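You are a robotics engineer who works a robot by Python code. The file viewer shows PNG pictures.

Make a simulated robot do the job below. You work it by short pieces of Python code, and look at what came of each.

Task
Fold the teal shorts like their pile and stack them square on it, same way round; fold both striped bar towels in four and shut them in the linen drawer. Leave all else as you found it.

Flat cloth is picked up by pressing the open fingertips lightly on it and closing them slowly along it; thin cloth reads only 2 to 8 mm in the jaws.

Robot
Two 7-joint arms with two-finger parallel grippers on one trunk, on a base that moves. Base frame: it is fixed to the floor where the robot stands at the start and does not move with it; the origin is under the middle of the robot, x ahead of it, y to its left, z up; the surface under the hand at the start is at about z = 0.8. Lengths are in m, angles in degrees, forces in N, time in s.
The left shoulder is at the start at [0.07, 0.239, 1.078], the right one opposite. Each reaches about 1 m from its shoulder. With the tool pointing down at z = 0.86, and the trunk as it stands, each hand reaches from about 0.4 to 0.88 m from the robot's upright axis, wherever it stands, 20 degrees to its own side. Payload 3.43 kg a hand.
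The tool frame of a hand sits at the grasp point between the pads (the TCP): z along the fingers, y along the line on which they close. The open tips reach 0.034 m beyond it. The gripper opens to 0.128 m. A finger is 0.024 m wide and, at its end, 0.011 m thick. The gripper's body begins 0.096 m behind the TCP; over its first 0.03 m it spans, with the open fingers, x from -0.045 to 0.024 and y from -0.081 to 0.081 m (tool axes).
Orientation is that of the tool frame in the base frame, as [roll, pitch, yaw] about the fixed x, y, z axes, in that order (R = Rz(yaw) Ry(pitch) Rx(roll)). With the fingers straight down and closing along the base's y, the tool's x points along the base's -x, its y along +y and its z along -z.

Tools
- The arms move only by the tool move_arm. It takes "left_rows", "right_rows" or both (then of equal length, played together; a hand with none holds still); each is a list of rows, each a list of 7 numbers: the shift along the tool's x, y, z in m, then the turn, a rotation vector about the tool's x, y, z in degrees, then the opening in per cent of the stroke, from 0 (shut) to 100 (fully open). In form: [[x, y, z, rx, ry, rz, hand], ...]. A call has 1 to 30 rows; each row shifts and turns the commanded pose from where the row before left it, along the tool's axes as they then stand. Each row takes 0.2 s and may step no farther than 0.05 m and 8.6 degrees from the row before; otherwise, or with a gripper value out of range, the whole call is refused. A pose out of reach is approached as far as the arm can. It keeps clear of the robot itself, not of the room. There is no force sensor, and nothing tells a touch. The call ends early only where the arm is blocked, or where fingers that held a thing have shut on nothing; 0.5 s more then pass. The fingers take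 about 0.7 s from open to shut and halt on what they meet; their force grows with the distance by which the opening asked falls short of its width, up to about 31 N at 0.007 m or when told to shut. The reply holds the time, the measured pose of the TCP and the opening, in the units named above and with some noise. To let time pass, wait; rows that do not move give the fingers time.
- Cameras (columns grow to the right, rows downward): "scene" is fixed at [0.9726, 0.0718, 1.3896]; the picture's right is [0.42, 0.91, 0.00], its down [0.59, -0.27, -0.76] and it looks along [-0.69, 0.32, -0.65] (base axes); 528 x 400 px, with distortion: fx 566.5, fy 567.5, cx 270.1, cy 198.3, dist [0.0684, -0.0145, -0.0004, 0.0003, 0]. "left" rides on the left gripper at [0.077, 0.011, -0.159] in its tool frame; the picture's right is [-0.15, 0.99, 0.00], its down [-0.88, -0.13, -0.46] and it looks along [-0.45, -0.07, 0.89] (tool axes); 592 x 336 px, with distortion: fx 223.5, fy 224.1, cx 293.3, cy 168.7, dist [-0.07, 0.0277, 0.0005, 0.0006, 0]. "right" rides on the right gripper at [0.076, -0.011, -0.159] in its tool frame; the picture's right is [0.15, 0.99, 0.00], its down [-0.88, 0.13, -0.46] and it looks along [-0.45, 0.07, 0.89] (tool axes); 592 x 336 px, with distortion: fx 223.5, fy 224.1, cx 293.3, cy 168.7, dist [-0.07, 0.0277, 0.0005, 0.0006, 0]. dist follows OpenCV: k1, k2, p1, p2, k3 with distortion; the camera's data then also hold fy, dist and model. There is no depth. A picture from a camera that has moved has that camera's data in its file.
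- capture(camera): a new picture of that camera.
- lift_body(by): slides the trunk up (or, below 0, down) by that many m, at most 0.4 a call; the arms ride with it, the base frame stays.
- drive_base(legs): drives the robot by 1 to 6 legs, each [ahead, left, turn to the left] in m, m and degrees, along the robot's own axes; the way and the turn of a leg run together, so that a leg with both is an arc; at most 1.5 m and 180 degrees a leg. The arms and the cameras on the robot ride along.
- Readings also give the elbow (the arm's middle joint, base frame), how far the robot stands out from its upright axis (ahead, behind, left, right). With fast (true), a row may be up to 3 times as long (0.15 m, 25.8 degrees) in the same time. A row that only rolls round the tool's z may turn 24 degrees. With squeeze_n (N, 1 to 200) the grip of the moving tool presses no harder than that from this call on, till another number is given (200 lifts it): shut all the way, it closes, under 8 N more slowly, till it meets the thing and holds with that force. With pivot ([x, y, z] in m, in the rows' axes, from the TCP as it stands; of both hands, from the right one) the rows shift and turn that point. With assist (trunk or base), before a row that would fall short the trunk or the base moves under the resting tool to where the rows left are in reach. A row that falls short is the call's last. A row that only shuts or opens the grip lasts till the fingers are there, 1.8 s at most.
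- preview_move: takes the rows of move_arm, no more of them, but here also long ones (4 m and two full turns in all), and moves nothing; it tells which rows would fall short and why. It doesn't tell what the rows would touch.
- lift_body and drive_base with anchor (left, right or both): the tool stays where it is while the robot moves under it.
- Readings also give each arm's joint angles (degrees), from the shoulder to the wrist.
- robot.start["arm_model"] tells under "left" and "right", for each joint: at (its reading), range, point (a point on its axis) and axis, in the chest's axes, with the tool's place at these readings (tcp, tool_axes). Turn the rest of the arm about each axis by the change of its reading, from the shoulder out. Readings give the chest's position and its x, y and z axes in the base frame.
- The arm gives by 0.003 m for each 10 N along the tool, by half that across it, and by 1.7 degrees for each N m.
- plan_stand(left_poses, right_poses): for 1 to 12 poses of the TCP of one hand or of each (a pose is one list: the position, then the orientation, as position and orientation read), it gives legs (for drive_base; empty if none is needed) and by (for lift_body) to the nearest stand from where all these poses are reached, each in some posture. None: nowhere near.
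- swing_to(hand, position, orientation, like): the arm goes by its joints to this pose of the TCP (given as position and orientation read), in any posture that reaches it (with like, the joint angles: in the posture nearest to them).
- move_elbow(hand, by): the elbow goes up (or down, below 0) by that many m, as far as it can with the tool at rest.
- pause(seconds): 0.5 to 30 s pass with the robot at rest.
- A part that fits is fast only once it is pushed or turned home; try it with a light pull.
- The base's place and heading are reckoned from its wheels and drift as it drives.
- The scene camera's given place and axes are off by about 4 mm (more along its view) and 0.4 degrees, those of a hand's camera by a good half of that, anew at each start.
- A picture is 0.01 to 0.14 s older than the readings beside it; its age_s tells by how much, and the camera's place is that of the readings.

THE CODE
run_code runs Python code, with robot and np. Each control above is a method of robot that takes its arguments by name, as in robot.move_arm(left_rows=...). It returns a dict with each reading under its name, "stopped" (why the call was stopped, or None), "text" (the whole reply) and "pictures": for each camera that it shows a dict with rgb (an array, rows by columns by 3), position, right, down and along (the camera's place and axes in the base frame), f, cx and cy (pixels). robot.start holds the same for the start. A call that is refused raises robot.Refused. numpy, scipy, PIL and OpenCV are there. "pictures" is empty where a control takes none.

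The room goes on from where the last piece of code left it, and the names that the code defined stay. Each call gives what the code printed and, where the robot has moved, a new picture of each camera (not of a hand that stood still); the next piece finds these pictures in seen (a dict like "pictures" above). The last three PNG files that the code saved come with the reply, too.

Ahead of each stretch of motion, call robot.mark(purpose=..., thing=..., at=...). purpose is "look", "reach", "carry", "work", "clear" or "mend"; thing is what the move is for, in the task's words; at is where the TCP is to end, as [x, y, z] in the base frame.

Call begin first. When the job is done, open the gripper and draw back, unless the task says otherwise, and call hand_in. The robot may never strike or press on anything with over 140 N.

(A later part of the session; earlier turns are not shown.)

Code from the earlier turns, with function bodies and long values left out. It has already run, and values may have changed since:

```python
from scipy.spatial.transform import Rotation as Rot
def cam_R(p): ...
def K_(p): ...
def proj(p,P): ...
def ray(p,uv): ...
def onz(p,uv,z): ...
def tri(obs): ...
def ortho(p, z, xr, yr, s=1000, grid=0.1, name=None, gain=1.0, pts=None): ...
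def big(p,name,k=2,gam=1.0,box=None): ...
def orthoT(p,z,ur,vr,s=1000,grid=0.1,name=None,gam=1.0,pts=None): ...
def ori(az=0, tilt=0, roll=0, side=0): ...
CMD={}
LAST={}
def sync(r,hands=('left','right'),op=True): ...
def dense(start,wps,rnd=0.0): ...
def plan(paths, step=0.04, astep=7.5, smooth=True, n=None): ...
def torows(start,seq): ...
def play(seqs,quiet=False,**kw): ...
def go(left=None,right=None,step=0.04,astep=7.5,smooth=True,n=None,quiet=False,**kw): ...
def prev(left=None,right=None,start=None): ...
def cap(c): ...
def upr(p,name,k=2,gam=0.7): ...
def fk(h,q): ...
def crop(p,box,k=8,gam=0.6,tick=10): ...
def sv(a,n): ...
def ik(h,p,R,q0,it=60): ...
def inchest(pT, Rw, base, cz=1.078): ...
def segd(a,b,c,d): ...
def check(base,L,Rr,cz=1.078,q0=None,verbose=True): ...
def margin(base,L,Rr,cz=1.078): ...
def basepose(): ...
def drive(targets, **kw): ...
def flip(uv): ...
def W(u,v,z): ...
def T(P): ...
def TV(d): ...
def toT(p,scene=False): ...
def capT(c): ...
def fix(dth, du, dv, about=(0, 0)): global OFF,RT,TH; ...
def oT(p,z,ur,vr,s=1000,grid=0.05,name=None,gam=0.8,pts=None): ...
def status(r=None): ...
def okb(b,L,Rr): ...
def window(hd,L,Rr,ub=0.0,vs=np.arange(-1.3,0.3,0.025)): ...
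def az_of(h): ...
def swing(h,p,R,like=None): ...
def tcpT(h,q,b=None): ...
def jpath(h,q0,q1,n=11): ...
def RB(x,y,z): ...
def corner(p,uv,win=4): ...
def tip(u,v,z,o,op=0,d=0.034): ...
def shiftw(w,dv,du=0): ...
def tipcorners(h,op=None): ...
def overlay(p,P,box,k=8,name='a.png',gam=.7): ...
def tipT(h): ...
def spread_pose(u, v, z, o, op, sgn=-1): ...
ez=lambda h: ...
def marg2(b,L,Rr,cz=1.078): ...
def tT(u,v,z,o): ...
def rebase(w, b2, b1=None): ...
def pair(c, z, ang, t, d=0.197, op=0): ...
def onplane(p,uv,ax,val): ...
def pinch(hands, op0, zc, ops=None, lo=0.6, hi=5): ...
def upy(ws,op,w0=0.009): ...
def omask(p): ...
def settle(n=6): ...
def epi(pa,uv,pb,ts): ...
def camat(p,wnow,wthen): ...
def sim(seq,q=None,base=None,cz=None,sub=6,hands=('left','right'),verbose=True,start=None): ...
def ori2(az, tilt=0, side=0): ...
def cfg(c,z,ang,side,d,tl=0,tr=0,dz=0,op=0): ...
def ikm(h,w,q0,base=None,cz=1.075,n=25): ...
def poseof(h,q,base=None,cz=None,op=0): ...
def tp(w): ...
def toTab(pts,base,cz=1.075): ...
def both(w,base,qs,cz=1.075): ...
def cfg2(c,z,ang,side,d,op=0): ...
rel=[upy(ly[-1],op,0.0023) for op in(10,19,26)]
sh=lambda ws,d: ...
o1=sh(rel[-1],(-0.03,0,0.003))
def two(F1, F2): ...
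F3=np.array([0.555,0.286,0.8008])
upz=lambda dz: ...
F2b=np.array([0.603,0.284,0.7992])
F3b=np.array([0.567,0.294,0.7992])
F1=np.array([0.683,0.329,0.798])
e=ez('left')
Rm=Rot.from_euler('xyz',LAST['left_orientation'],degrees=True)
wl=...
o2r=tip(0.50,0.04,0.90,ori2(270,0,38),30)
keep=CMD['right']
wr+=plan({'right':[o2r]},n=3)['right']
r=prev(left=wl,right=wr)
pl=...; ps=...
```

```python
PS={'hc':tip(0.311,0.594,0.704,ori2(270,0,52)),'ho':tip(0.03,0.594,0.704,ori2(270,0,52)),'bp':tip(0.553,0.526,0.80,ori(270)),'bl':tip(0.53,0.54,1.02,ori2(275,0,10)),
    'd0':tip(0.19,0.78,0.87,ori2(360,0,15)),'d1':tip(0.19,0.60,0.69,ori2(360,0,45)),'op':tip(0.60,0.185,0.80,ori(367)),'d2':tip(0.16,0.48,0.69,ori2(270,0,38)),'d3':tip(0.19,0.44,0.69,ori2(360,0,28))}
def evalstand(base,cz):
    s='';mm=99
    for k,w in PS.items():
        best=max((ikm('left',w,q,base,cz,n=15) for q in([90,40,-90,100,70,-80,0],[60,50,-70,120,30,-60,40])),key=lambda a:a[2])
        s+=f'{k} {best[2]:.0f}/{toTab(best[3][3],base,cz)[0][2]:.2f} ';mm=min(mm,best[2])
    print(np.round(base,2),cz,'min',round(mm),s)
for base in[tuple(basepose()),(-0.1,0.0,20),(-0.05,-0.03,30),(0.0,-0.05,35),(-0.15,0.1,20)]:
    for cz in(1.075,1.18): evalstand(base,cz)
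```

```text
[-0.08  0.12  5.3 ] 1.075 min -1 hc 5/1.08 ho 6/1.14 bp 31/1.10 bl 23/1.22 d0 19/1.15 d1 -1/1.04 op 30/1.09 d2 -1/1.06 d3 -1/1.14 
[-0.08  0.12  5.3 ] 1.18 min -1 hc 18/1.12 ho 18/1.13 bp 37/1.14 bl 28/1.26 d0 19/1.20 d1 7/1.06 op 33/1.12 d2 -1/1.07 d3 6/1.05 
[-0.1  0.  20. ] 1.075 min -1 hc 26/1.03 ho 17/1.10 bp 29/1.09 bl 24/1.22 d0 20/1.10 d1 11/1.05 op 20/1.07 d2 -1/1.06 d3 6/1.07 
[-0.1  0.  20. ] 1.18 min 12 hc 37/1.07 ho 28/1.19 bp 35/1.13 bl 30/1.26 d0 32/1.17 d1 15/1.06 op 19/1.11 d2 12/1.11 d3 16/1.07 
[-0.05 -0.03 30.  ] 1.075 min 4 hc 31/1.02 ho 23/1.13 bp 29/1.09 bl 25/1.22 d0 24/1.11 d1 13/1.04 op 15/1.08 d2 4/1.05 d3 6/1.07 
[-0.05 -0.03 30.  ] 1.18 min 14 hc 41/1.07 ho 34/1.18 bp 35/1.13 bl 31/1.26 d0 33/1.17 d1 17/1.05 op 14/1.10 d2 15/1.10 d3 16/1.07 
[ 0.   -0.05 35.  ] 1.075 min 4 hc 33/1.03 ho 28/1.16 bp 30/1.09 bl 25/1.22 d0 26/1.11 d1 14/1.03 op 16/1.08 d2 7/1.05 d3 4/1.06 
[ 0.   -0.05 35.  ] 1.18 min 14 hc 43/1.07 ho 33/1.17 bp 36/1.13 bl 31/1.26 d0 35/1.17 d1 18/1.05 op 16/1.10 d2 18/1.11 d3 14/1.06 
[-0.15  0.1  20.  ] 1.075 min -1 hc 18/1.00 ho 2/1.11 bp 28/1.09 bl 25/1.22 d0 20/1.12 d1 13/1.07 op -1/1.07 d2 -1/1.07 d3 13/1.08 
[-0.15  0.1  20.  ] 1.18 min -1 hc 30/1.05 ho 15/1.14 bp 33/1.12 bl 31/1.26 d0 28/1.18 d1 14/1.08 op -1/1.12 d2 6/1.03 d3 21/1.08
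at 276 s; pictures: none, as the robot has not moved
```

```python
robot.mark(purpose='reach',thing='linen drawer',at=W(0.45,0.43,1.05).tolist())
r=robot.lift_body(by=0.12);sync(r);status(r)
drive([(-0.07,-0.03,28)])
ps=capT('scene');pl=capT('left');pr=capT('right')
P=np.r_[tipcorners('left'),tipcorners('right')]
overlay(ps,P,(150,0,450,200),4,'a.png')
oT(pl,0.802,(0.25,0.80),(0.1,0.95),1200,name='b.png');oT(ps,0.802,(0.25,0.80),(0.1,0.95),1200,name='c.png')
```

```text
left T [0.5702 0.3388 1.0525] err mm [0. 0. 0.] deg 0.0 open 0.0 J [100, 30, -92, 86, 98, -94, -33] elb [0.33 0.58 1.26]
right T [0.4789 0.0396 1.0457] err mm [0. 0. 0.] deg 0.0 open 0.0386 J [100, 34, -95, 136, -120, 96, 17] elb [ 0.39 -0.29  1.26]
t 278.3 stopped None base [-0.085  0.115  5.3  ] chest z 1.1973
left T [0.4515 0.4271 1.0534] err mm [0. 0. 0.] deg 0.0 open 0.0 J [100, 30, -92, 86, 98, -94, -33] elb [0.14 0.56 1.26]
right T [0.4818 0.1152 1.0469] err mm [0. 0. 0.] deg 0.0 open 0.0386 J [100, 34, -95, 136, -120, 96, 16] elb [ 0.53 -0.22  1.26]
t 280.4 stopped None base [-7.00e-02 -2.60e-02  2.76e+01] chest z 1.1973
base T [-7.00e-02 -2.60e-02  2.76e+01]
at 280 s; pictures: scene, right, left, a.png, b.png, c.png
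```

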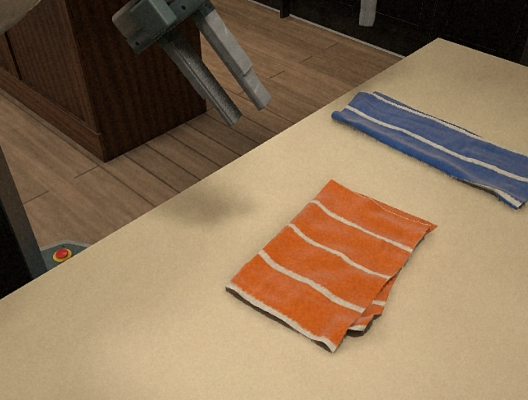

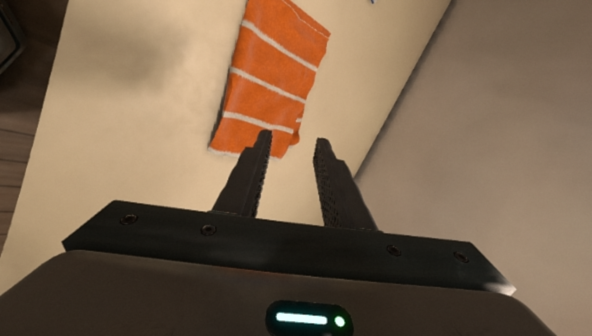

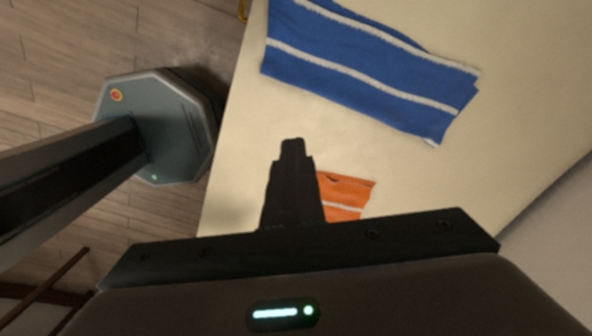

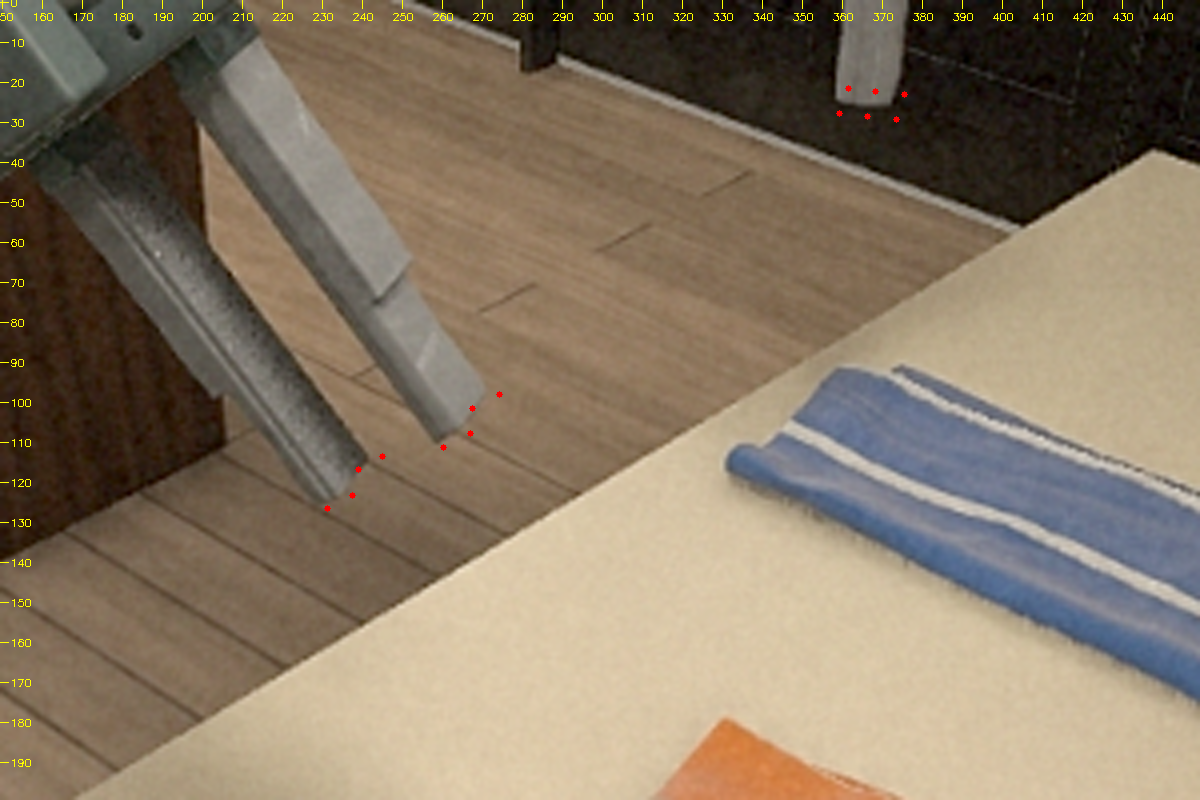

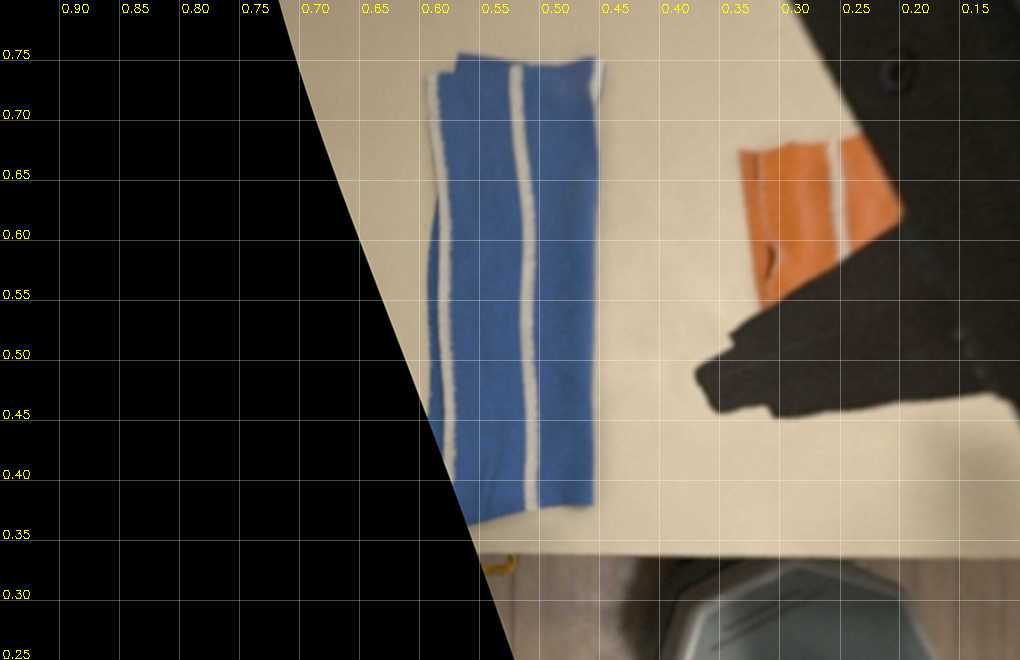

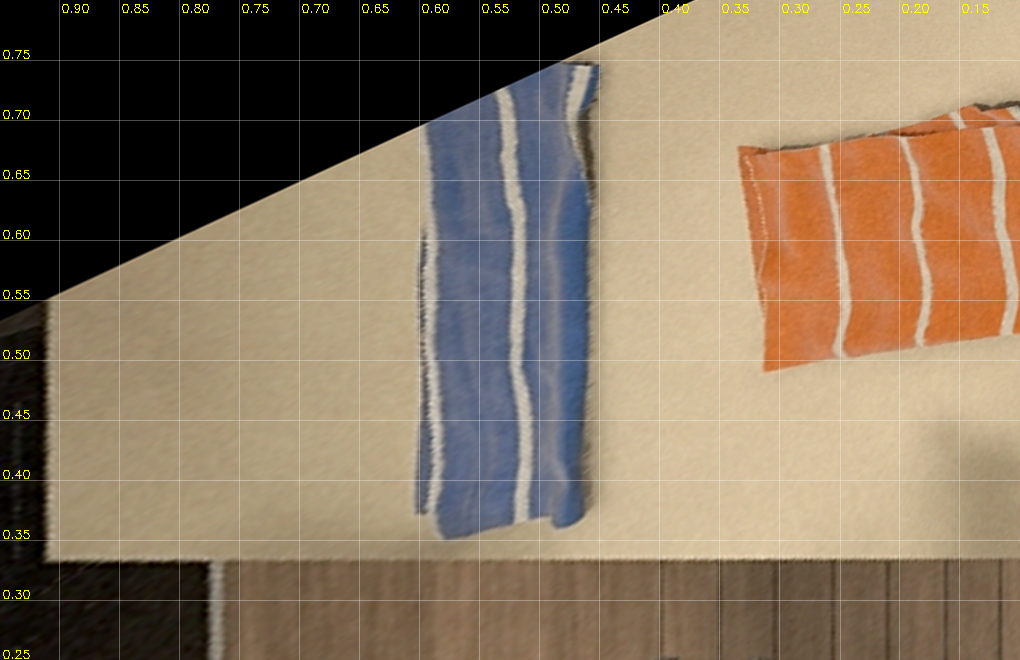

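```python
fix(0,-0.003,0.002)
oh=ori2(270,0,52)
wl=[tip(0.35,0.53,0.93,ori2(285,0,22),20),tip(0.255,0.585,0.80,ori2(272,0,46),34),tip(0.247,0.594,0.752,oh,36)]
R0=tipT('right');Rr=CMD['right'][1]
wr=[tip(*(R0+np.array([-0.01,-0.28,0])*t),Rot.from_euler('z',-25*t,degrees=True)*Rr,30) for t in(0.45,0.85,1)]
r=prev(left=wl+[tip(0.311,0.594,0.704,oh,30),tip(0.02,0.594,0.704,oh,0)],right=wr+[wr[-1],wr[-1]])
sim(list(zip(wl,wr)))
if 'every row' in r['text']:
    robot.mark(purpose='reach',thing='linen drawer handle',at=wl[-1][0].tolist())
    pl0=capT('left')
    go(left=wl,right=wr,step=0.04)
    pl=capT('left');ps=capT('scene');big(pl,'a.png',2,0.7)
```

```text
right hand would fall short: row 1, 2, 3, 4, 5 (row 1: joint 4 at its end (1 is at the shoulder); short by 0.042 m and 4.0 degrees; the last pose is in reach with the trunk moved by -0.2 m; with assist the robot looks for a place from which the rows are in reach)
l e0.000 q[91, 58, -95, 115, 73, -71, -41] w[0.53, 0.31, -0.02] r e0.018 q[96, 47, -88, 144, -116, 105, 19] w[0.37, -0.19, 0.04] 
l e0.000 q[66, 80, -100, 119, 32, -23, -42] w[0.39, 0.47, -0.21] r e0.055 q[80, 59, -65, 144, -112, 115, 11] w[0.37, -0.27, 0.06] 
l e0.000 q[44, 78, -86, 111, 1, -11, -20] w[0.38, 0.5, -0.28] r e0.064 q[75, 66, -59, 144, -110, 115, 8] w[0.36, -0.31, 0.06]
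at 280 s; pictures: scene
```

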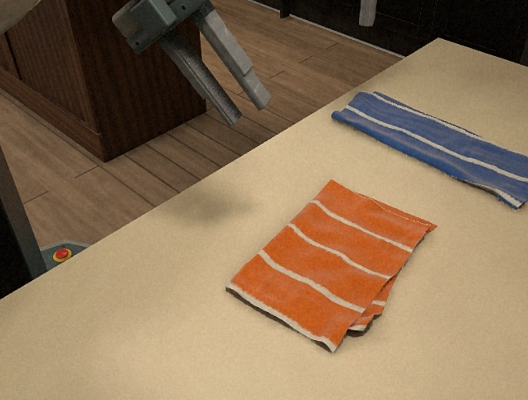

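```python
oh=ori2(270,0,44)
wl=[tip(0.35,0.53,0.93,ori2(285,0,20),20),tip(0.265,0.585,0.81,ori2(272,0,40),34),tip(0.255,0.594,0.762,oh,36)]
wr=[tip(*(R0+np.array([0.07,-0.25,0])*t),ori2(292-22*t,0,38-14*t),30) for t in(0.45,0.85,1)]
r=prev(left=wl+[tip(0.311,0.594,0.704,oh,30),tip(0.02,0.594,0.704,oh,0)],right=wr+[wr[-1],wr[-1]])
sim(list(zip(wl+[tip(0.311,0.594,0.704,oh,30),tip(0.02,0.594,0.704,oh,0)],wr+[wr[-1],wr[-1]])))
if 'every row' in r['text']:
    robot.mark(purpose='reach',thing='linen drawer handle',at=wl[-1][0].tolist())
    pl0=capT('left')
    go(left=wl,right=wr,step=0.04)
    pl=capT('left');ps=capT('scene');big(pl,'a.png',2,0.7)
```

```text
every row is in reach
l e0.000 q[92, 57, -95, 114, 75, -72, -43] w[0.54, 0.31, -0.01] r e0.000 q[102, 49, -94, 137, -112, 95, 12] w[0.41, -0.21, 0.05] 
l e0.000 q[72, 78, -101, 118, 48, -31, -54] w[0.42, 0.46, -0.18] r e0.000 q[103, 63, -94, 135, -106, 94, 4] w[0.42, -0.3, 0.07] 
l e0.000 q[63, 77, -101, 113, 36, -19, -49] w[0.41, 0.48, -0.24] r e0.000 q[104, 68, -94, 133, -104, 94, 1] w[0.42, -0.34, 0.07] 
l e0.000 q[58, 67, -98, 102, 31, -17, -44] w[0.46, 0.45, -0.3] r e0.000 q[104, 68, -94, 133, -104, 94, 1] w[0.42, -0.34, 0.07] 
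l e0.000 q[-4, 95, -64, 113, -91, -19, 66] w[0.2, 0.59, -0.3] r e0.000 q[104, 68, -94, 133, -104, 94, 1] w[0.42, -0.34, 0.07] 
left T [0.231  0.5947 0.7864] err mm [-0.4  0.7 -0.1] deg 0.1 open 0.046 J [62, 78, -99, 113, 37, -20, -50] elb [-0.22  0.63  1.14]
right T [ 0.5539 -0.125   1.0516] err mm [-0.4 -0.2  0.4] deg 0.1 open 0.0386 J [105, 69, -94, 134, -104, 94, 2] elb [ 0.44 -0.46  1.24]
t 283.8 stopped None base [-7.30e-02 -2.40e-02  2.76e+01] chest z 1.197
at 284 s; pictures: scene, right, left, a.png
```

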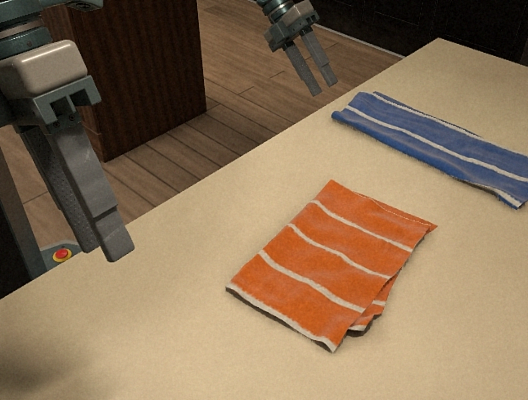

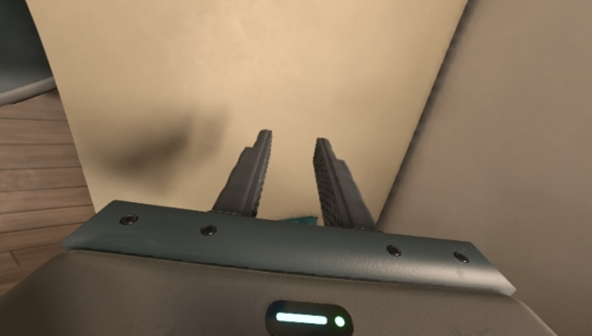

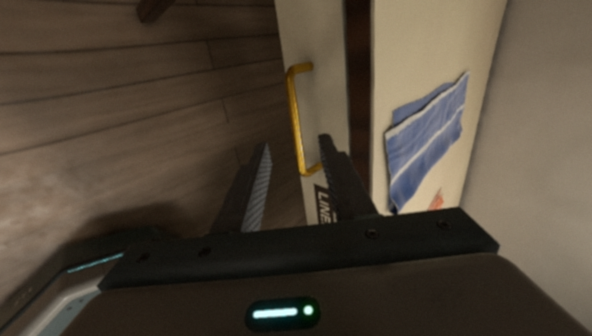

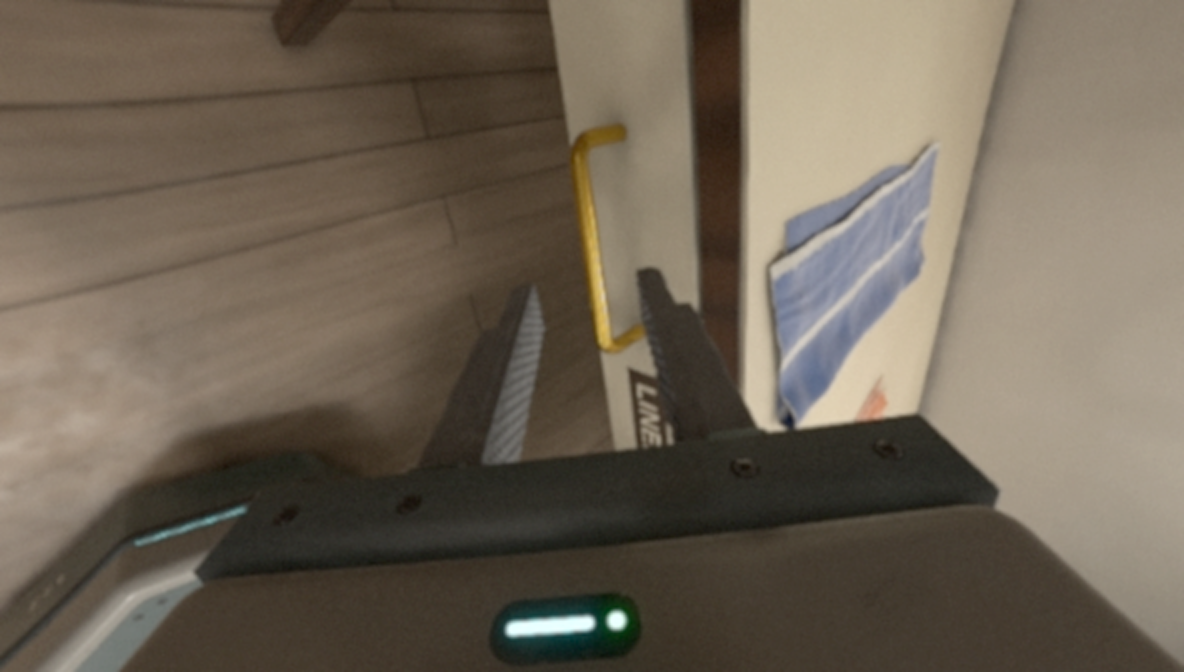

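```python
sv(crop(pl0,(220,0,280,45),14,0.8),'a.png');sv(crop(pl,(265,45,385,200),6,0.7),'b.png')
print('leg foot',onz(pl,(146,21),0.0))
for nm,uv in[('post L root',(312,66)),('post R root',(322,163)),('front top',(347,100)),('front bottom',(283,60)),('front bottom2',(308,222)),('table edge',(372,100))]:
    print(nm,onplane(pl,uv,0,0.335).round(3))
for uv in[(290,73),(304,173)]: print(onplane(pl,uv,0,0.30).round(3))
```

```text
leg foot [[0.37641038 0.84950575 0.        ]]
post L root [[0.335 0.658 0.723]]
post R root [[0.335 0.534 0.723]]
front top [[0.335 0.621 0.768]]
front bottom [[0.335 0.669 0.675]]
front bottom2 [[0.335 0.405 0.676]]
table edge [[0.335 0.622 0.797]]
[[0.3   0.656 0.723]]
[[0.3   0.535 0.722]]
at 284 s; pictures: a.png, b.png
```

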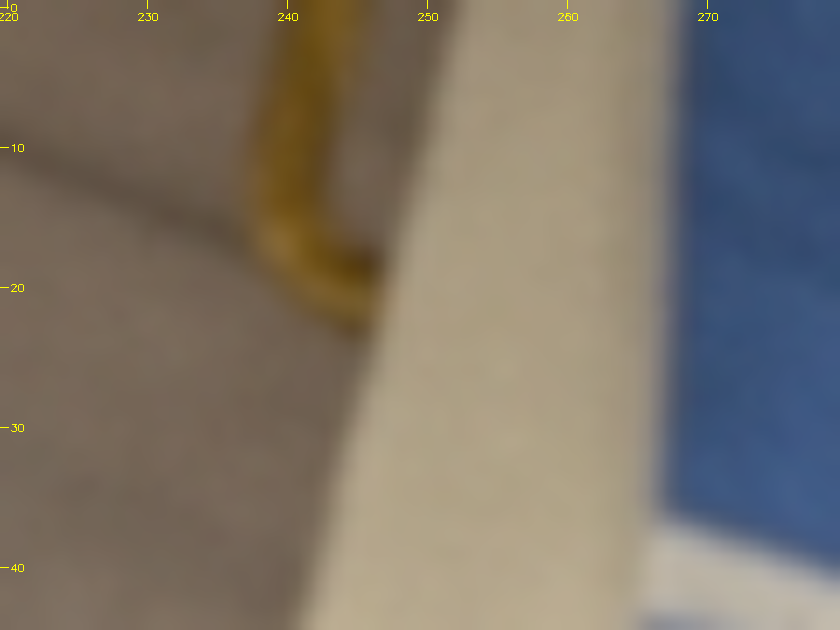

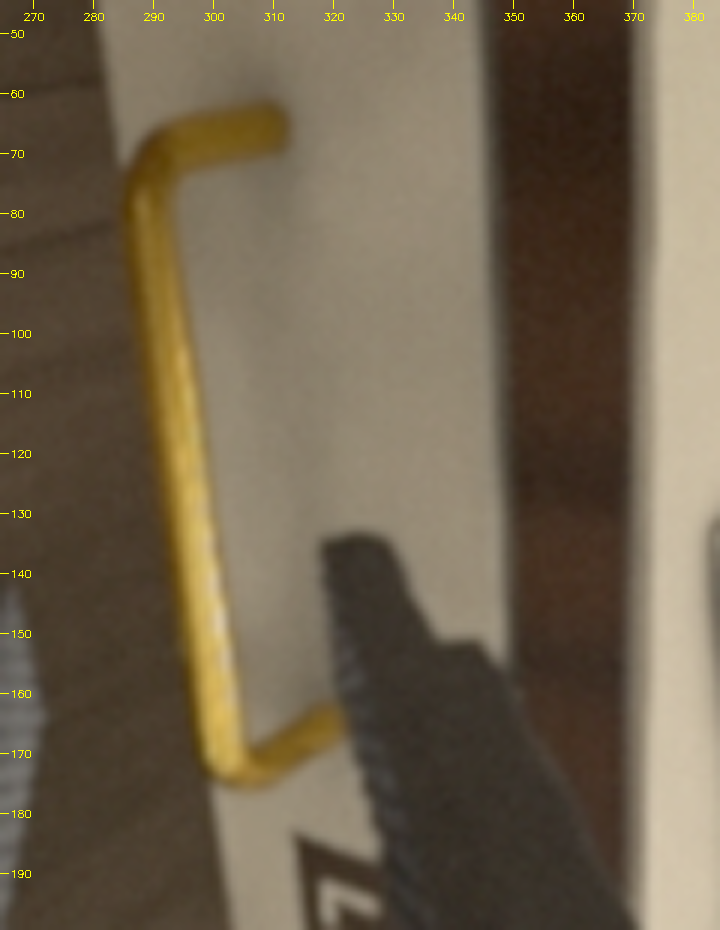

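```python
print(tri([(pl0,(240.5,17)),(pl,(303.5,172))]))
def line_uz(obs):
    A=[];b=[]
    for p,uv in obs:
        d=ray(p,uv)[0];o=np.array(p['position']);n=np.array([d[2],-d[0]]);A.append(n);b.append(n@o[[0,2]])
    return np.linalg.lstsq(np.array(A),np.array(b),rcond=None)[0]
print('bar',line_uz([(pl0,(242.7,2)),(pl,(296,120))]))
print('edge',line_uz([(pl0,(243.5,35)),(pl,(372,100))]))
for p_,uv in[(pl,(292.3,120)),(pl,(299.8,120))]: print(onplane(p_,uv,0,0.30))
```

```text
(array([0.30439902, 0.5319382 , 0.71603018]), [0.000936229955153848, 0.0009362299551538172])
bar [0.30228709 0.7190121 ]
edge [0.33446111 0.79730713]
[[0.3        0.60428987 0.71516309]]
[[0.3        0.60540326 0.72782316]]
at 284 s; pictures: none, as the robot has not moved
```

```python
H=np.array([0.312,0.595,0.709])
robot.mark(purpose='reach',thing='linen drawer handle',at=tip(*H,oh)[0].tolist())
s=plan({'left':[tip(*(H+[-0.02,0,0.021]),oh,26),tip(*H,oh,23)]},step=0.022)
s['left']+=[tip(*H,oh,12),tip(*H,oh,0),tip(*H,oh,0)]
play(s)
if 0.005<LAST['left_opening']<0.014:
    w=tip(*(H+[-0.20,0,0]),oh,0)
    robot.mark(purpose='work',thing='linen drawer, open it',at=w[0].tolist())
    xs=[0.004,0.012,0.025,0.045,0.07,0.095,0.12,0.145,0.17,0.19,0.20]
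    play({'left':[tip(*(H+[-x,0,0]),oh,0) for x in xs]})
pl=capT('left');ps=capT('scene');big(pl,'a.png',2,0.7);big(ps,'b.png',4,0.8,box=(200,0,460,200))
```

```text
left T [0.2876 0.5953 0.7322] err mm [-0.8  0.3 -1.3] deg 0.4 open 0.0109 J [60, 68, -99, 102, 33, -18, -45] elb [-0.15  0.64  1.1 ]
right T [ 0.5538 -0.1247  1.0518] err mm [-0.5  0.   0.6] deg 0.1 open 0.0386 J [105, 69, -94, 134, -104, 94, 2] elb [ 0.44 -0.46  1.24]
t 286.6 stopped None base [-7.30e-02 -2.40e-02  2.76e+01] chest z 1.1975
left T [0.0955 0.5968 0.7323] err mm [ 7.1  1.8 -1.2] deg 0.4 open 0.0109 J [15, 88, -68, 114, -28, -8, 5] elb [-0.3   0.61  1.16]
right T [ 0.5548 -0.1239  1.0513] err mm [0.5 0.8 0.1] deg 0.1 open 0.0386 J [104, 69, -94, 134, -104, 94, 2] elb [ 0.44 -0.46  1.24]
t 289.4 stopped None base [-7.30e-02 -2.40e-02  2.76e+01] chest z 1.1975
at 289 s; pictures: scene, left, a.png, b.png
```

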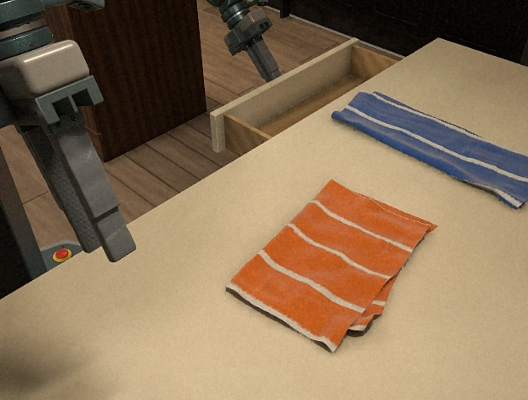

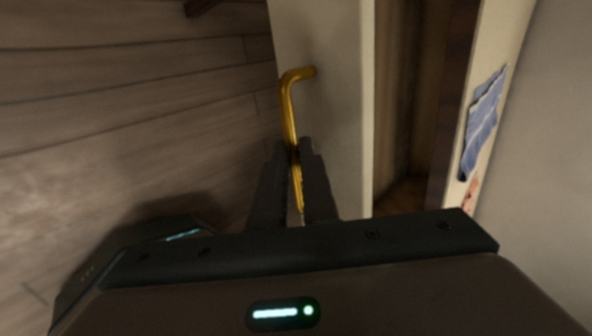

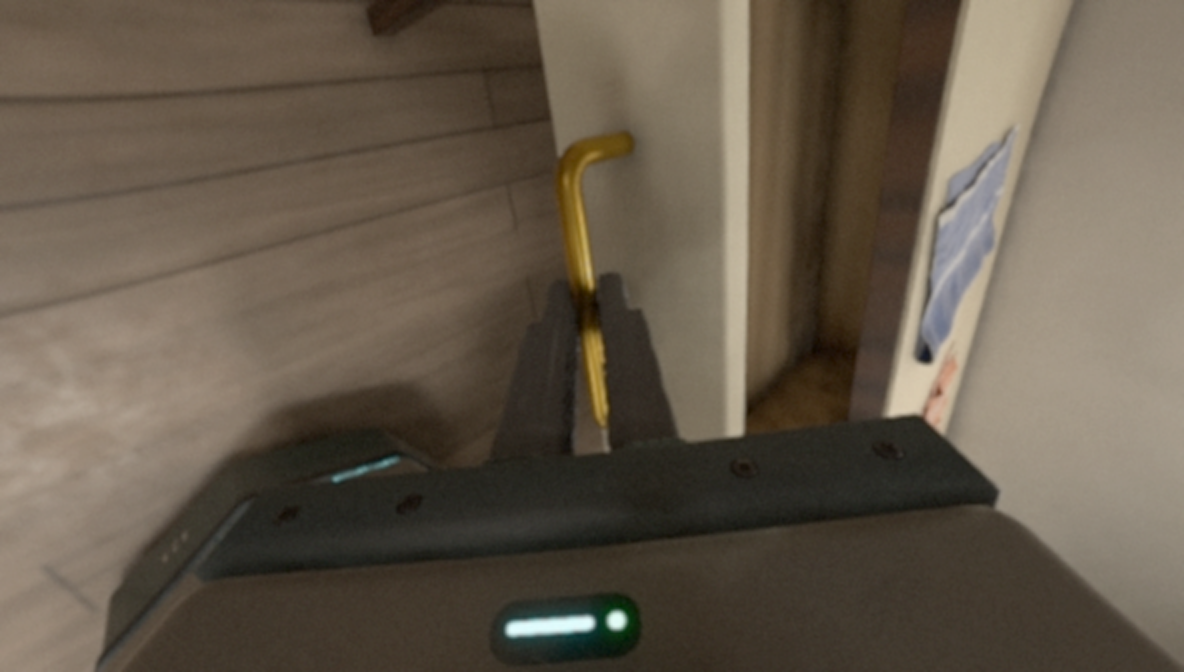

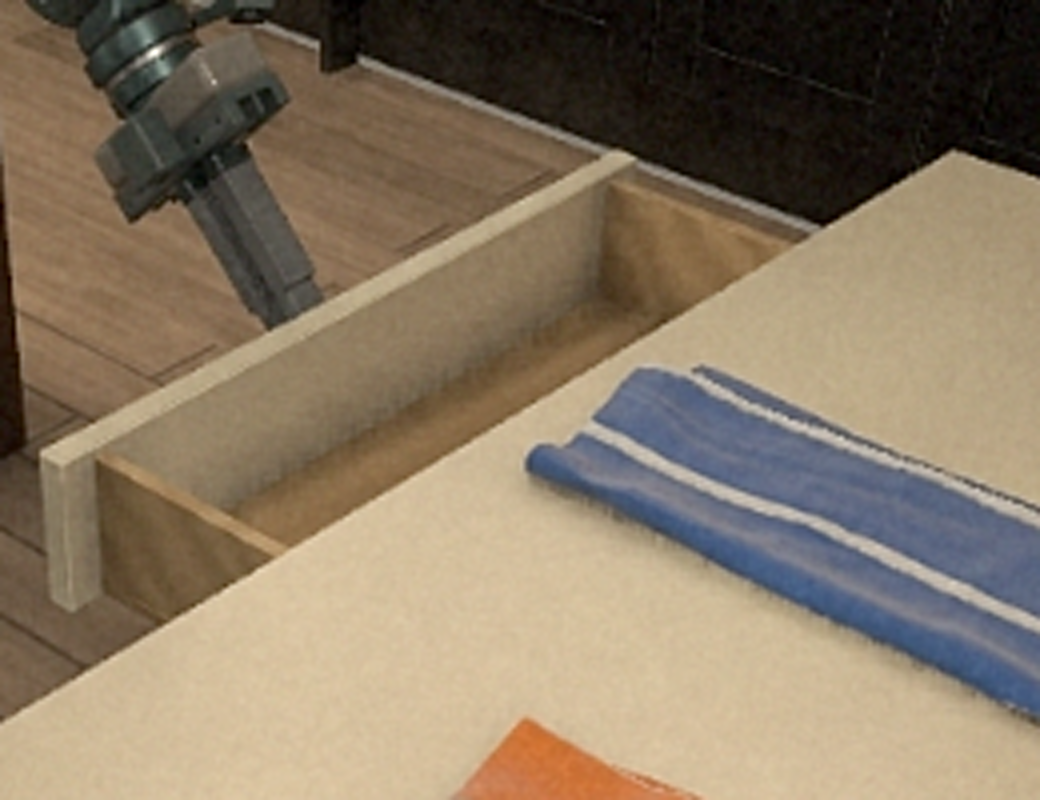

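```python
sv(crop(pl,(350,0,490,220),4,0.5),'a.png')
uf=0.338-0.193
sp=lambda x,y:(200+x/4-0.4,y/4-0.4)
print('front top outer R',onplane(ps,sp(38,455),0,uf).round(3),'L',onplane(ps,sp(617,151),0,uf).round(3))
print('front top inner R',onz(ps,sp(60,466),0.765).round(3),'L',onz(ps,sp(636,160),0.765).round(3))
for nm,uv in[('front bottom inner R',sp(72,612)),('side R top outer',sp(96,460)),('side R top inner',sp(106,454)),('side L top inner',sp(610,185)),('floor L corner',sp(598,294)),('floor front',sp(400,405))]:
    print(nm,onplane(ps,uv,0,uf+0.019).round(3))
for zf in(0.675,0.685): print('floor/back',zf,onz(pl,[(411,100),(409,173),(374,203)],zf).round(3).tolist())
```

```text
front top outer R [[0.145 0.347 0.767]] L [[0.145 0.836 0.769]]
front top inner R [[0.159 0.349 0.765]] L [[0.157 0.841 0.765]]
front bottom inner R [[0.164 0.346 0.678]]
side R top outer [[0.164 0.369 0.762]]
side R top inner [[0.164 0.377 0.762]]
side L top inner [[0.164 0.805 0.763]]
floor L corner [[0.164 0.804 0.689]]
floor front [[0.164 0.612 0.691]]
floor/back 0.675 [[0.496, 0.556, 0.675], [0.525, 0.365, 0.675], [0.34, 0.384, 0.675]]
floor/back 0.685 [[0.468, 0.563, 0.685], [0.495, 0.382, 0.685], [0.321, 0.4, 0.685]]
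at 289 s; pictures: a.png
```

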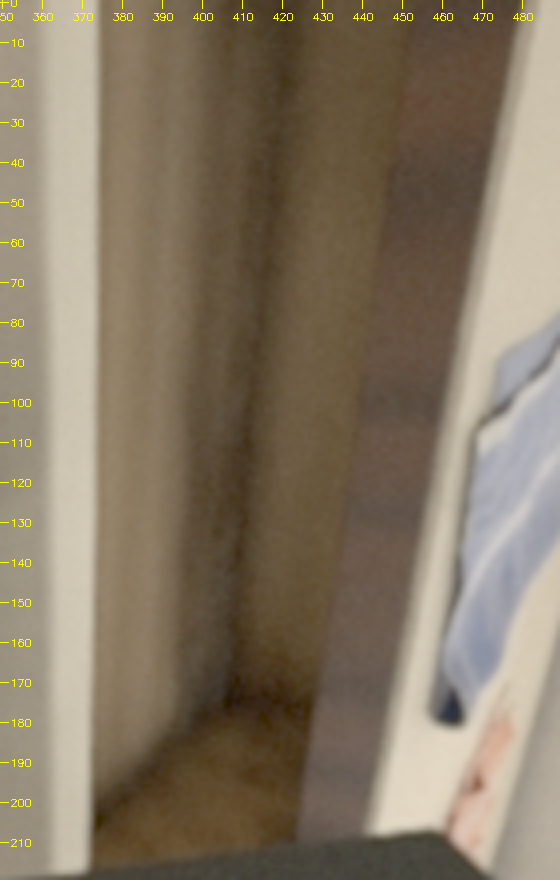

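```python
u0=T(np.array(LAST['left_position']))[0]
robot.mark(purpose='work',thing='linen drawer, open it',at=tip(*(H+[-0.204,0,0]),oh,0)[0].tolist())
play({'left':[tip(*(H+[-0.204,0,0]),oh,0)]})
print(u0,T(np.array(LAST['left_position']))[0])
ps2=capT('scene')
d_=np.abs(ps2['rgb'].astype(int)-ps['rgb'].astype(int)).sum(2)
sv(np.concatenate([crop(ps,(200,95,260,165),8,0.8),crop(ps2,(200,95,260,165),8,0.8)],1),'a.png')
```

```text
left T [0.0908 0.5968 0.7323] err mm [ 6.5  1.8 -1.2] deg 0.4 open 0.0109 J [14, 88, -67, 114, -33, -8, 10] elb [-0.3   0.61  1.16]
right T [ 0.5545 -0.1237  1.0514] err mm [0.3 1.  0.2] deg 0.1 open 0.0386 J [104, 69, -94, 134, -104, 94, 2] elb [ 0.44 -0.46  1.24]
t 290.1 stopped None base [-7.30e-02 -2.40e-02  2.76e+01] chest z 1.1974
0.095488533832831 0.09084003805679497
at 290 s; pictures: scene, left, a.png
```

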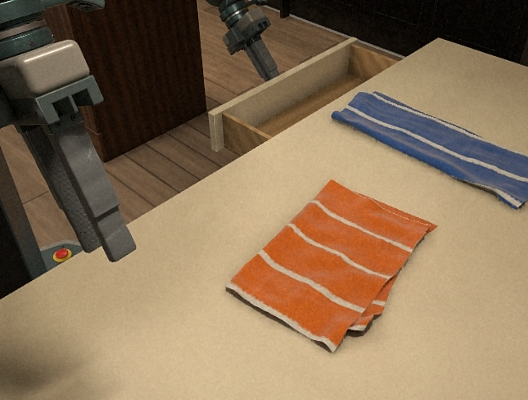

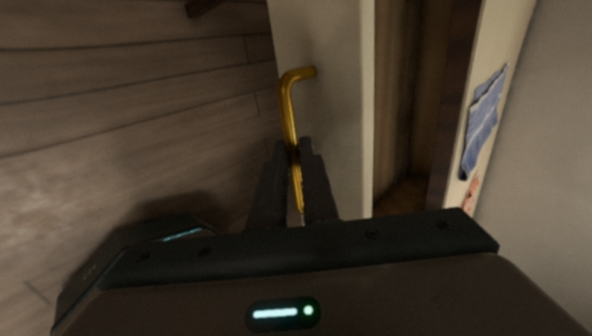

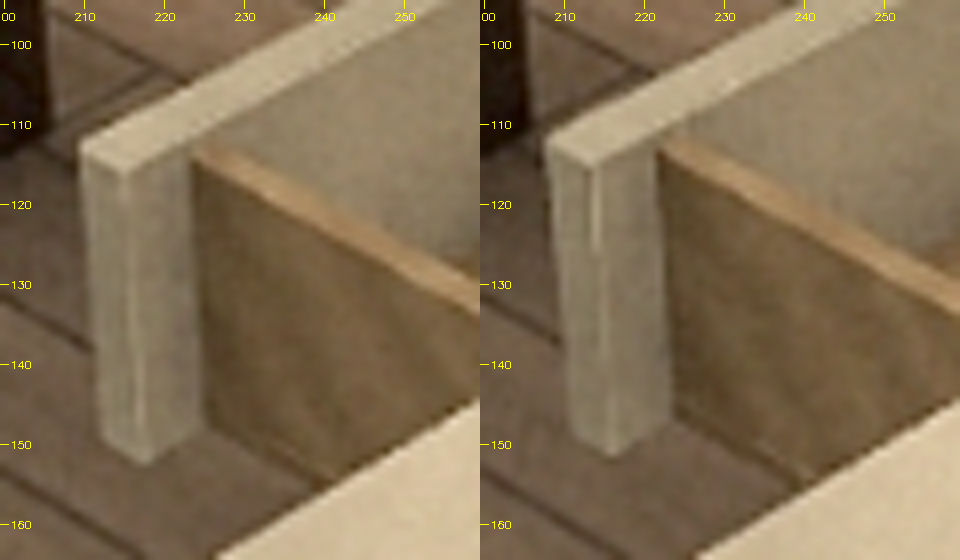

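```python
x=0.204
robot.mark(purpose='work',thing='linen drawer, open it',at=tip(*(H+[-0.258,0,0]),oh,0)[0].tolist())
while x<0.255:
    x+=0.009
    play({'left':[tip(*(H+[-x,0,0]),oh,0)]},quiet=True)
    lag=(T(np.array(LAST['left_position']))-T(CMD['left'][0]))[0]*1000;print(round(x,3),round(lag,1),LAST['left_opening'])
    if lag>8.8: break
status()
pl=capT('left');ps=capT('scene');big(pl,'a.png',2,0.7);big(ps,'b.png',4,0.8,box=(170,0,430,200))
```

```text
0.213 6.6 0.0109
0.222 6.1 0.0109
0.231 6.0 0.0109
0.24 6.0 0.0109
0.249 5.5 0.0109
0.258 5.8 0.0109
left T [0.0362 0.5973 0.7324] err mm [ 5.8  2.3 -1.1] deg 0.5 open 0.0109 J [9, 93, -71, 114, -81, -13, 57] elb [-0.31  0.6   1.19]
right T [ 0.5547 -0.124   1.0514] err mm [0.4 0.8 0.2] deg 0.1 open 0.0386 J [104, 69, -94, 134, -104, 94, 2] elb [ 0.44 -0.46  1.24]
t 294.8 stopped None base [-7.30e-02 -2.40e-02  2.76e+01] chest z 1.1974
at 295 s; pictures: scene, left, a.png, b.png
```

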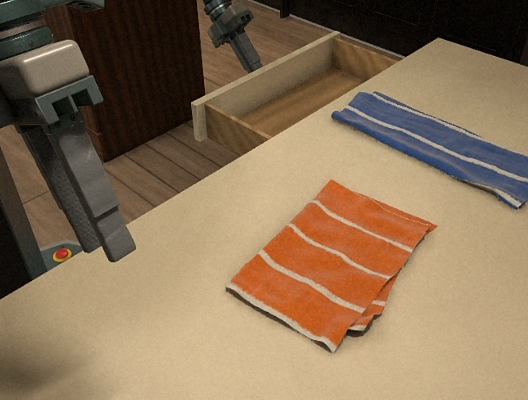

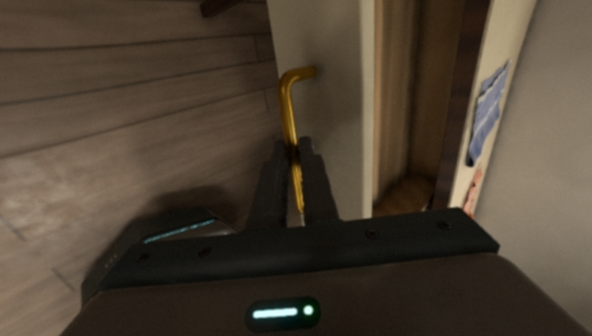

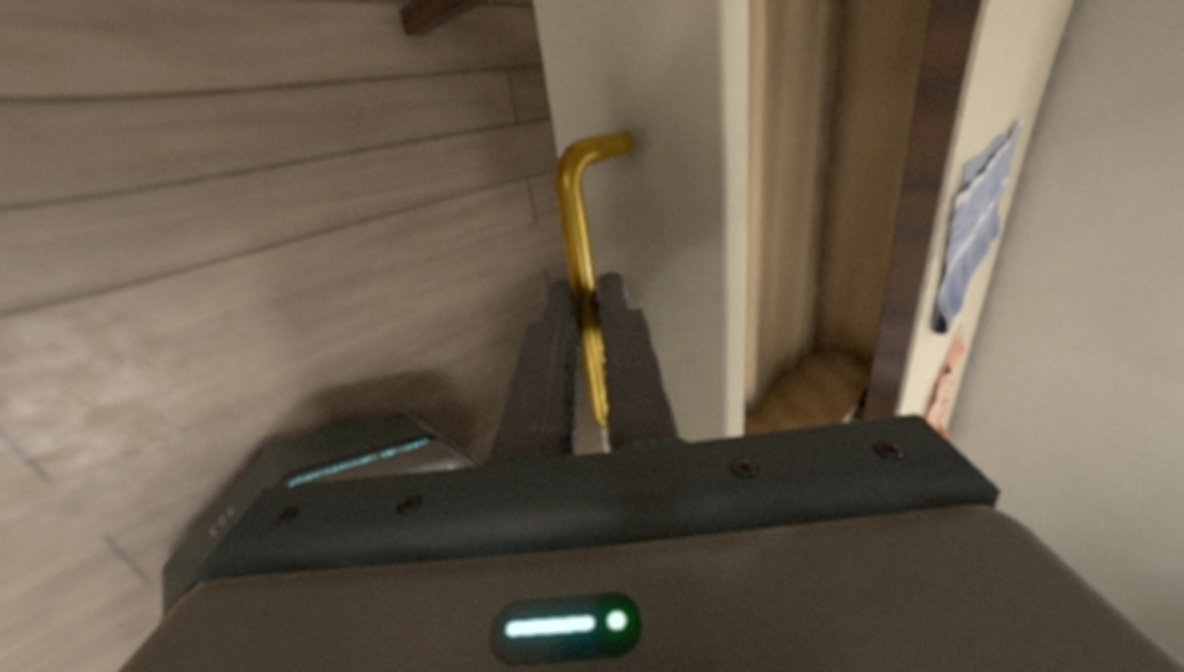

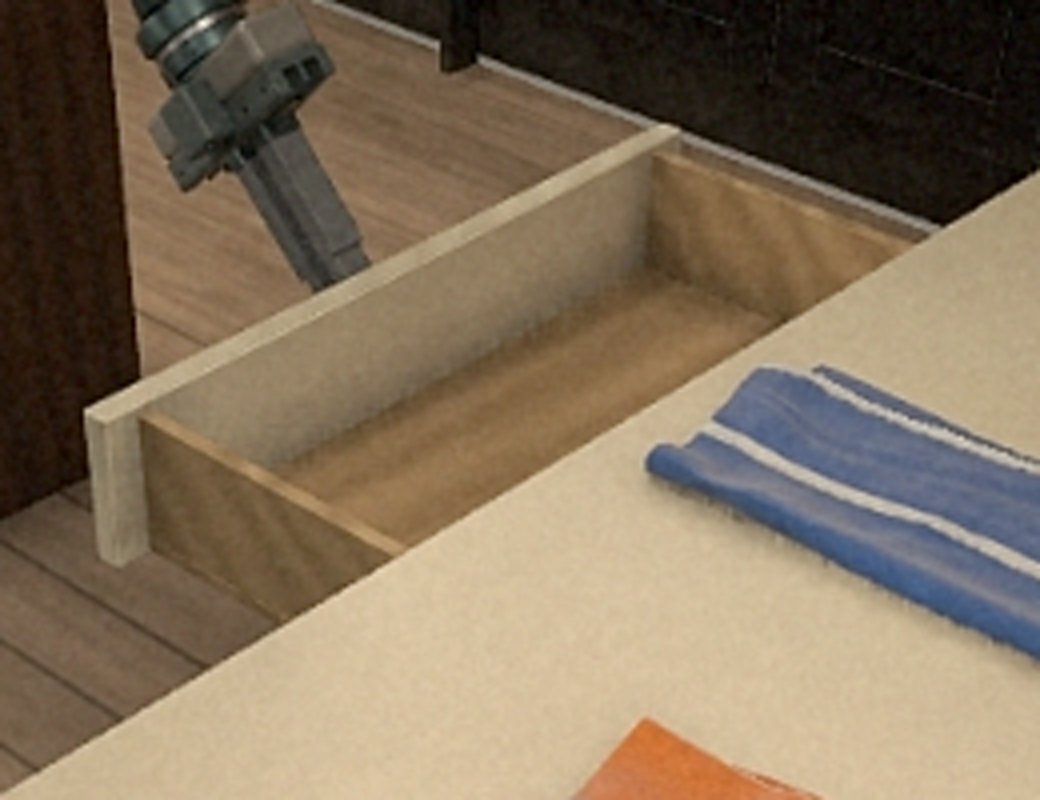

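```python
Hh=H+[-0.252,0,0];HO=Hh.copy()
ax=np.array([-np.sin(np.radians(44)),0,np.cos(np.radians(44))])
w_rel=[tip(*Hh,oh,0),tip(*Hh,oh,22)]
wl=[tip(*(Hh+ax*0.035),oh,24),tip(0.06,0.595,0.81,ori2(270,0,34),30),tip(0.25,0.575,0.875,ori2(270,0,15),45),tip(0.50,0.53,0.90,ori(270),56),tip(0.558,0.524,0.885,ori(270),58)]
r=prev(left=w_rel+wl+[tip(0.558,0.524,0.80,ori(270),58)])
sim([(w,) for w in w_rel+wl],hands=('left',))
```

```text
every row is in reach
l e0.000 q[9, 92, -71, 114, -76, -12, 52] w[0.24, 0.57, -0.29] 
l e0.000 q[9, 92, -71, 114, -76, -12, 52] w[0.24, 0.57, -0.29] 
l e0.000 q[9, 97, -73, 117, -86, -14, 63] w[0.21, 0.58, -0.27] 
l e0.000 q[-17, 113, -42, 127, -39, -9, 31] w[0.27, 0.55, -0.16] 
l e0.001 q[-45, 143, 3, 115, 108, -16, -75] w[0.5, 0.41, -0.06] 
l e0.087 q[-66, 147, 47, 85, 114, -55, -78] w[0.67, 0.28, -0.0] 
l e0.137 q[-66, 147, 46, 86, 113, -50, -78] w[0.67, 0.28, -0.0]
at 295 s; pictures: scene
```

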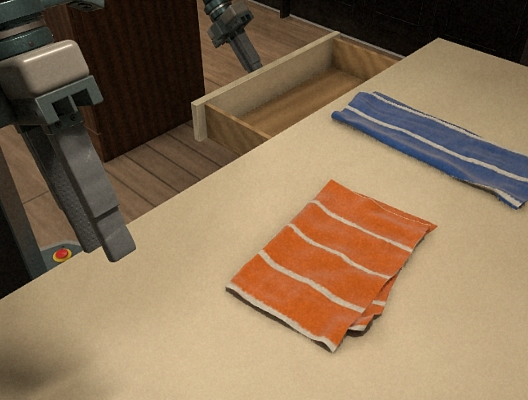

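```python
for vv,ln in[(0.66,44),(0.70,40),(0.70,25)]:
    wl=[tip(*(Hh+ax*0.03),oh,24),tip(0.06,0.595+(vv-0.595)*0.6,0.80,ori2(270,0,(44+ln)/2),30),tip(0.22,vv,0.83,ori2(270,0,ln),40),tip(0.40,vv-0.06,0.88,ori2(270,0,ln*0.6),50),tip(0.558,0.524,0.885,ori(270),58)]
    print(vv,ln);sim([(w,) for w in wl],hands=('left',))
```

```text
0.66 44
l e0.000 q[9, 97, -72, 117, -85, -14, 61] w[0.22, 0.58, -0.27] 
l e0.000 q[5, 104, -61, 117, -110, -10, 94] w[0.25, 0.61, -0.2] 
l e0.000 q[-51, 103, 12, 110, -106, 7, 102] w[0.41, 0.55, -0.17] 
l e0.000 q[-63, 135, 33, 97, -81, 27, 106] w[0.6, 0.39, -0.08] 
l e0.137 q[-66, 147, 46, 86, -67, 50, 102] w[0.67, 0.28, -0.0] 
0.7 40
l e0.000 q[9, 97, -72, 117, -85, -14, 61] w[0.22, 0.58, -0.27] 
l e0.000 q[-7, 106, -50, 114, -121, -11, 108] w[0.27, 0.62, -0.2] 
l e0.000 q[-49, 119, -3, 103, -123, -9, 130] w[0.44, 0.58, -0.16] 
l e0.048 q[-56, 147, 6, 98, -138, -4, 172] w[0.58, 0.43, -0.1] 
l e0.137 q[-66, 147, 46, 86, -67, 50, 102] w[0.67, 0.28, -0.0] 
0.7 25
l e0.000 q[9, 97, -72, 117, -85, -14, 61] w[0.22, 0.58, -0.27] 
l e0.000 q[20, 102, -64, 115, -78, 13, 64] w[0.3, 0.61, -0.17] 
l e0.000 q[33, 74, -40, 100, -100, 63, 82] w[0.49, 0.56, -0.12] 
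l e0.000 q[60, 45, -48, 83, -113, 91, 90] w[0.66, 0.4, -0.06] 
l e0.000 q[78, 11, -59, 37, -120, 97, 84] w[0.81, 0.19, -0.04]
at 295 s; pictures: none, as the robot has not moved
```

```python
wA=tip(*(Hh+ax*0.03+[0,0,0.0]),oh,24);wB=tip(0.05,0.60,0.80,ori2(270,0,36),28)
q=np.array(LAST['left_joint angles']);cz=LAST['chest position'][2]
_,qq=sim([(wA,)],hands=('left',));qA=qq['left']
wC=tip(0.558,0.524,0.885,ori(270),58)
qC=ikm('left',wC,[85,15,-90,50,95,-88,-70],cz=cz)[0];print(qC.round(0))
for t in np.linspace(0,1,11):
    w=poseof('left',qA*(1-t)+qC*t);print(round(t,1),tp(w).round(3),'z',TV(w[1].apply([0,0,1])).round(2),'y',TV(w[1].apply([0,1,0])).round(2),(qA*(1-t)+qC*t).round(0))
```

```text
l e0.000 q[9, 97, -72, 117, -85, -14, 61] w[0.22, 0.58, -0.27] 
[ 88.  13. -97.  37.  95. -85. -93.]
0.0 [0.039 0.595 0.731] z [ 0.69  0.   -0.72] y [ 0.72 -0.    0.69] [  9.  97. -72. 117. -85. -14.  61.]
0.1 [0.101 0.666 0.719] z [ 0.77  0.19 -0.61] y [0.61 0.03 0.79] [ 17.  88. -75. 109. -67. -21.  46.]
0.2 [0.154 0.734 0.706] z [ 0.76  0.39 -0.53] y [0.55 0.05 0.83] [ 25.  80. -77. 101. -49. -28.  31.]
0.3 [0.199 0.791 0.692] z [ 0.67  0.56 -0.5 ] y [0.55 0.08 0.83] [ 33.  71. -80.  93. -31. -35.  15.]
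0.4 [0.242 0.827 0.677] z [ 0.53  0.67 -0.53] y [0.6  0.14 0.78] [ 41.  63. -82.  85. -13. -42.  -0.]
0.5 [0.287 0.837 0.668] z [ 0.37  0.7  -0.6 ] y [0.68 0.23 0.69] [ 49.  55. -84.  77.   5. -49. -16.]
0.6 [0.338 0.82  0.67 ] z [ 0.23  0.67 -0.71] y [0.77 0.32 0.55] [ 56.  46. -87.  69.  23. -56. -31.]
0.7 [0.394 0.777 0.69 ] z [ 0.12  0.56 -0.82] y [0.85 0.37 0.38] [ 64.  38. -89.  61.  41. -63. -47.]
0.8 [0.452 0.711 0.731] z [ 0.05  0.4  -0.91] y [0.92 0.34 0.2 ] [ 72.  30. -92.  53.  59. -70. -62.]
0.9 [0.509 0.625 0.797] z [ 0.01  0.21 -0.98] y [0.97 0.22 0.05] [ 80.  21. -94.  45.  77. -78. -78.]
1.0 [0.558 0.524 0.885] z [ 0.  0. -1.] y [1. 0. 0.] [ 88.  13. -97.  37.  95. -85. -93.]
at 295 s; pictures: none, as the robot has not moved
```

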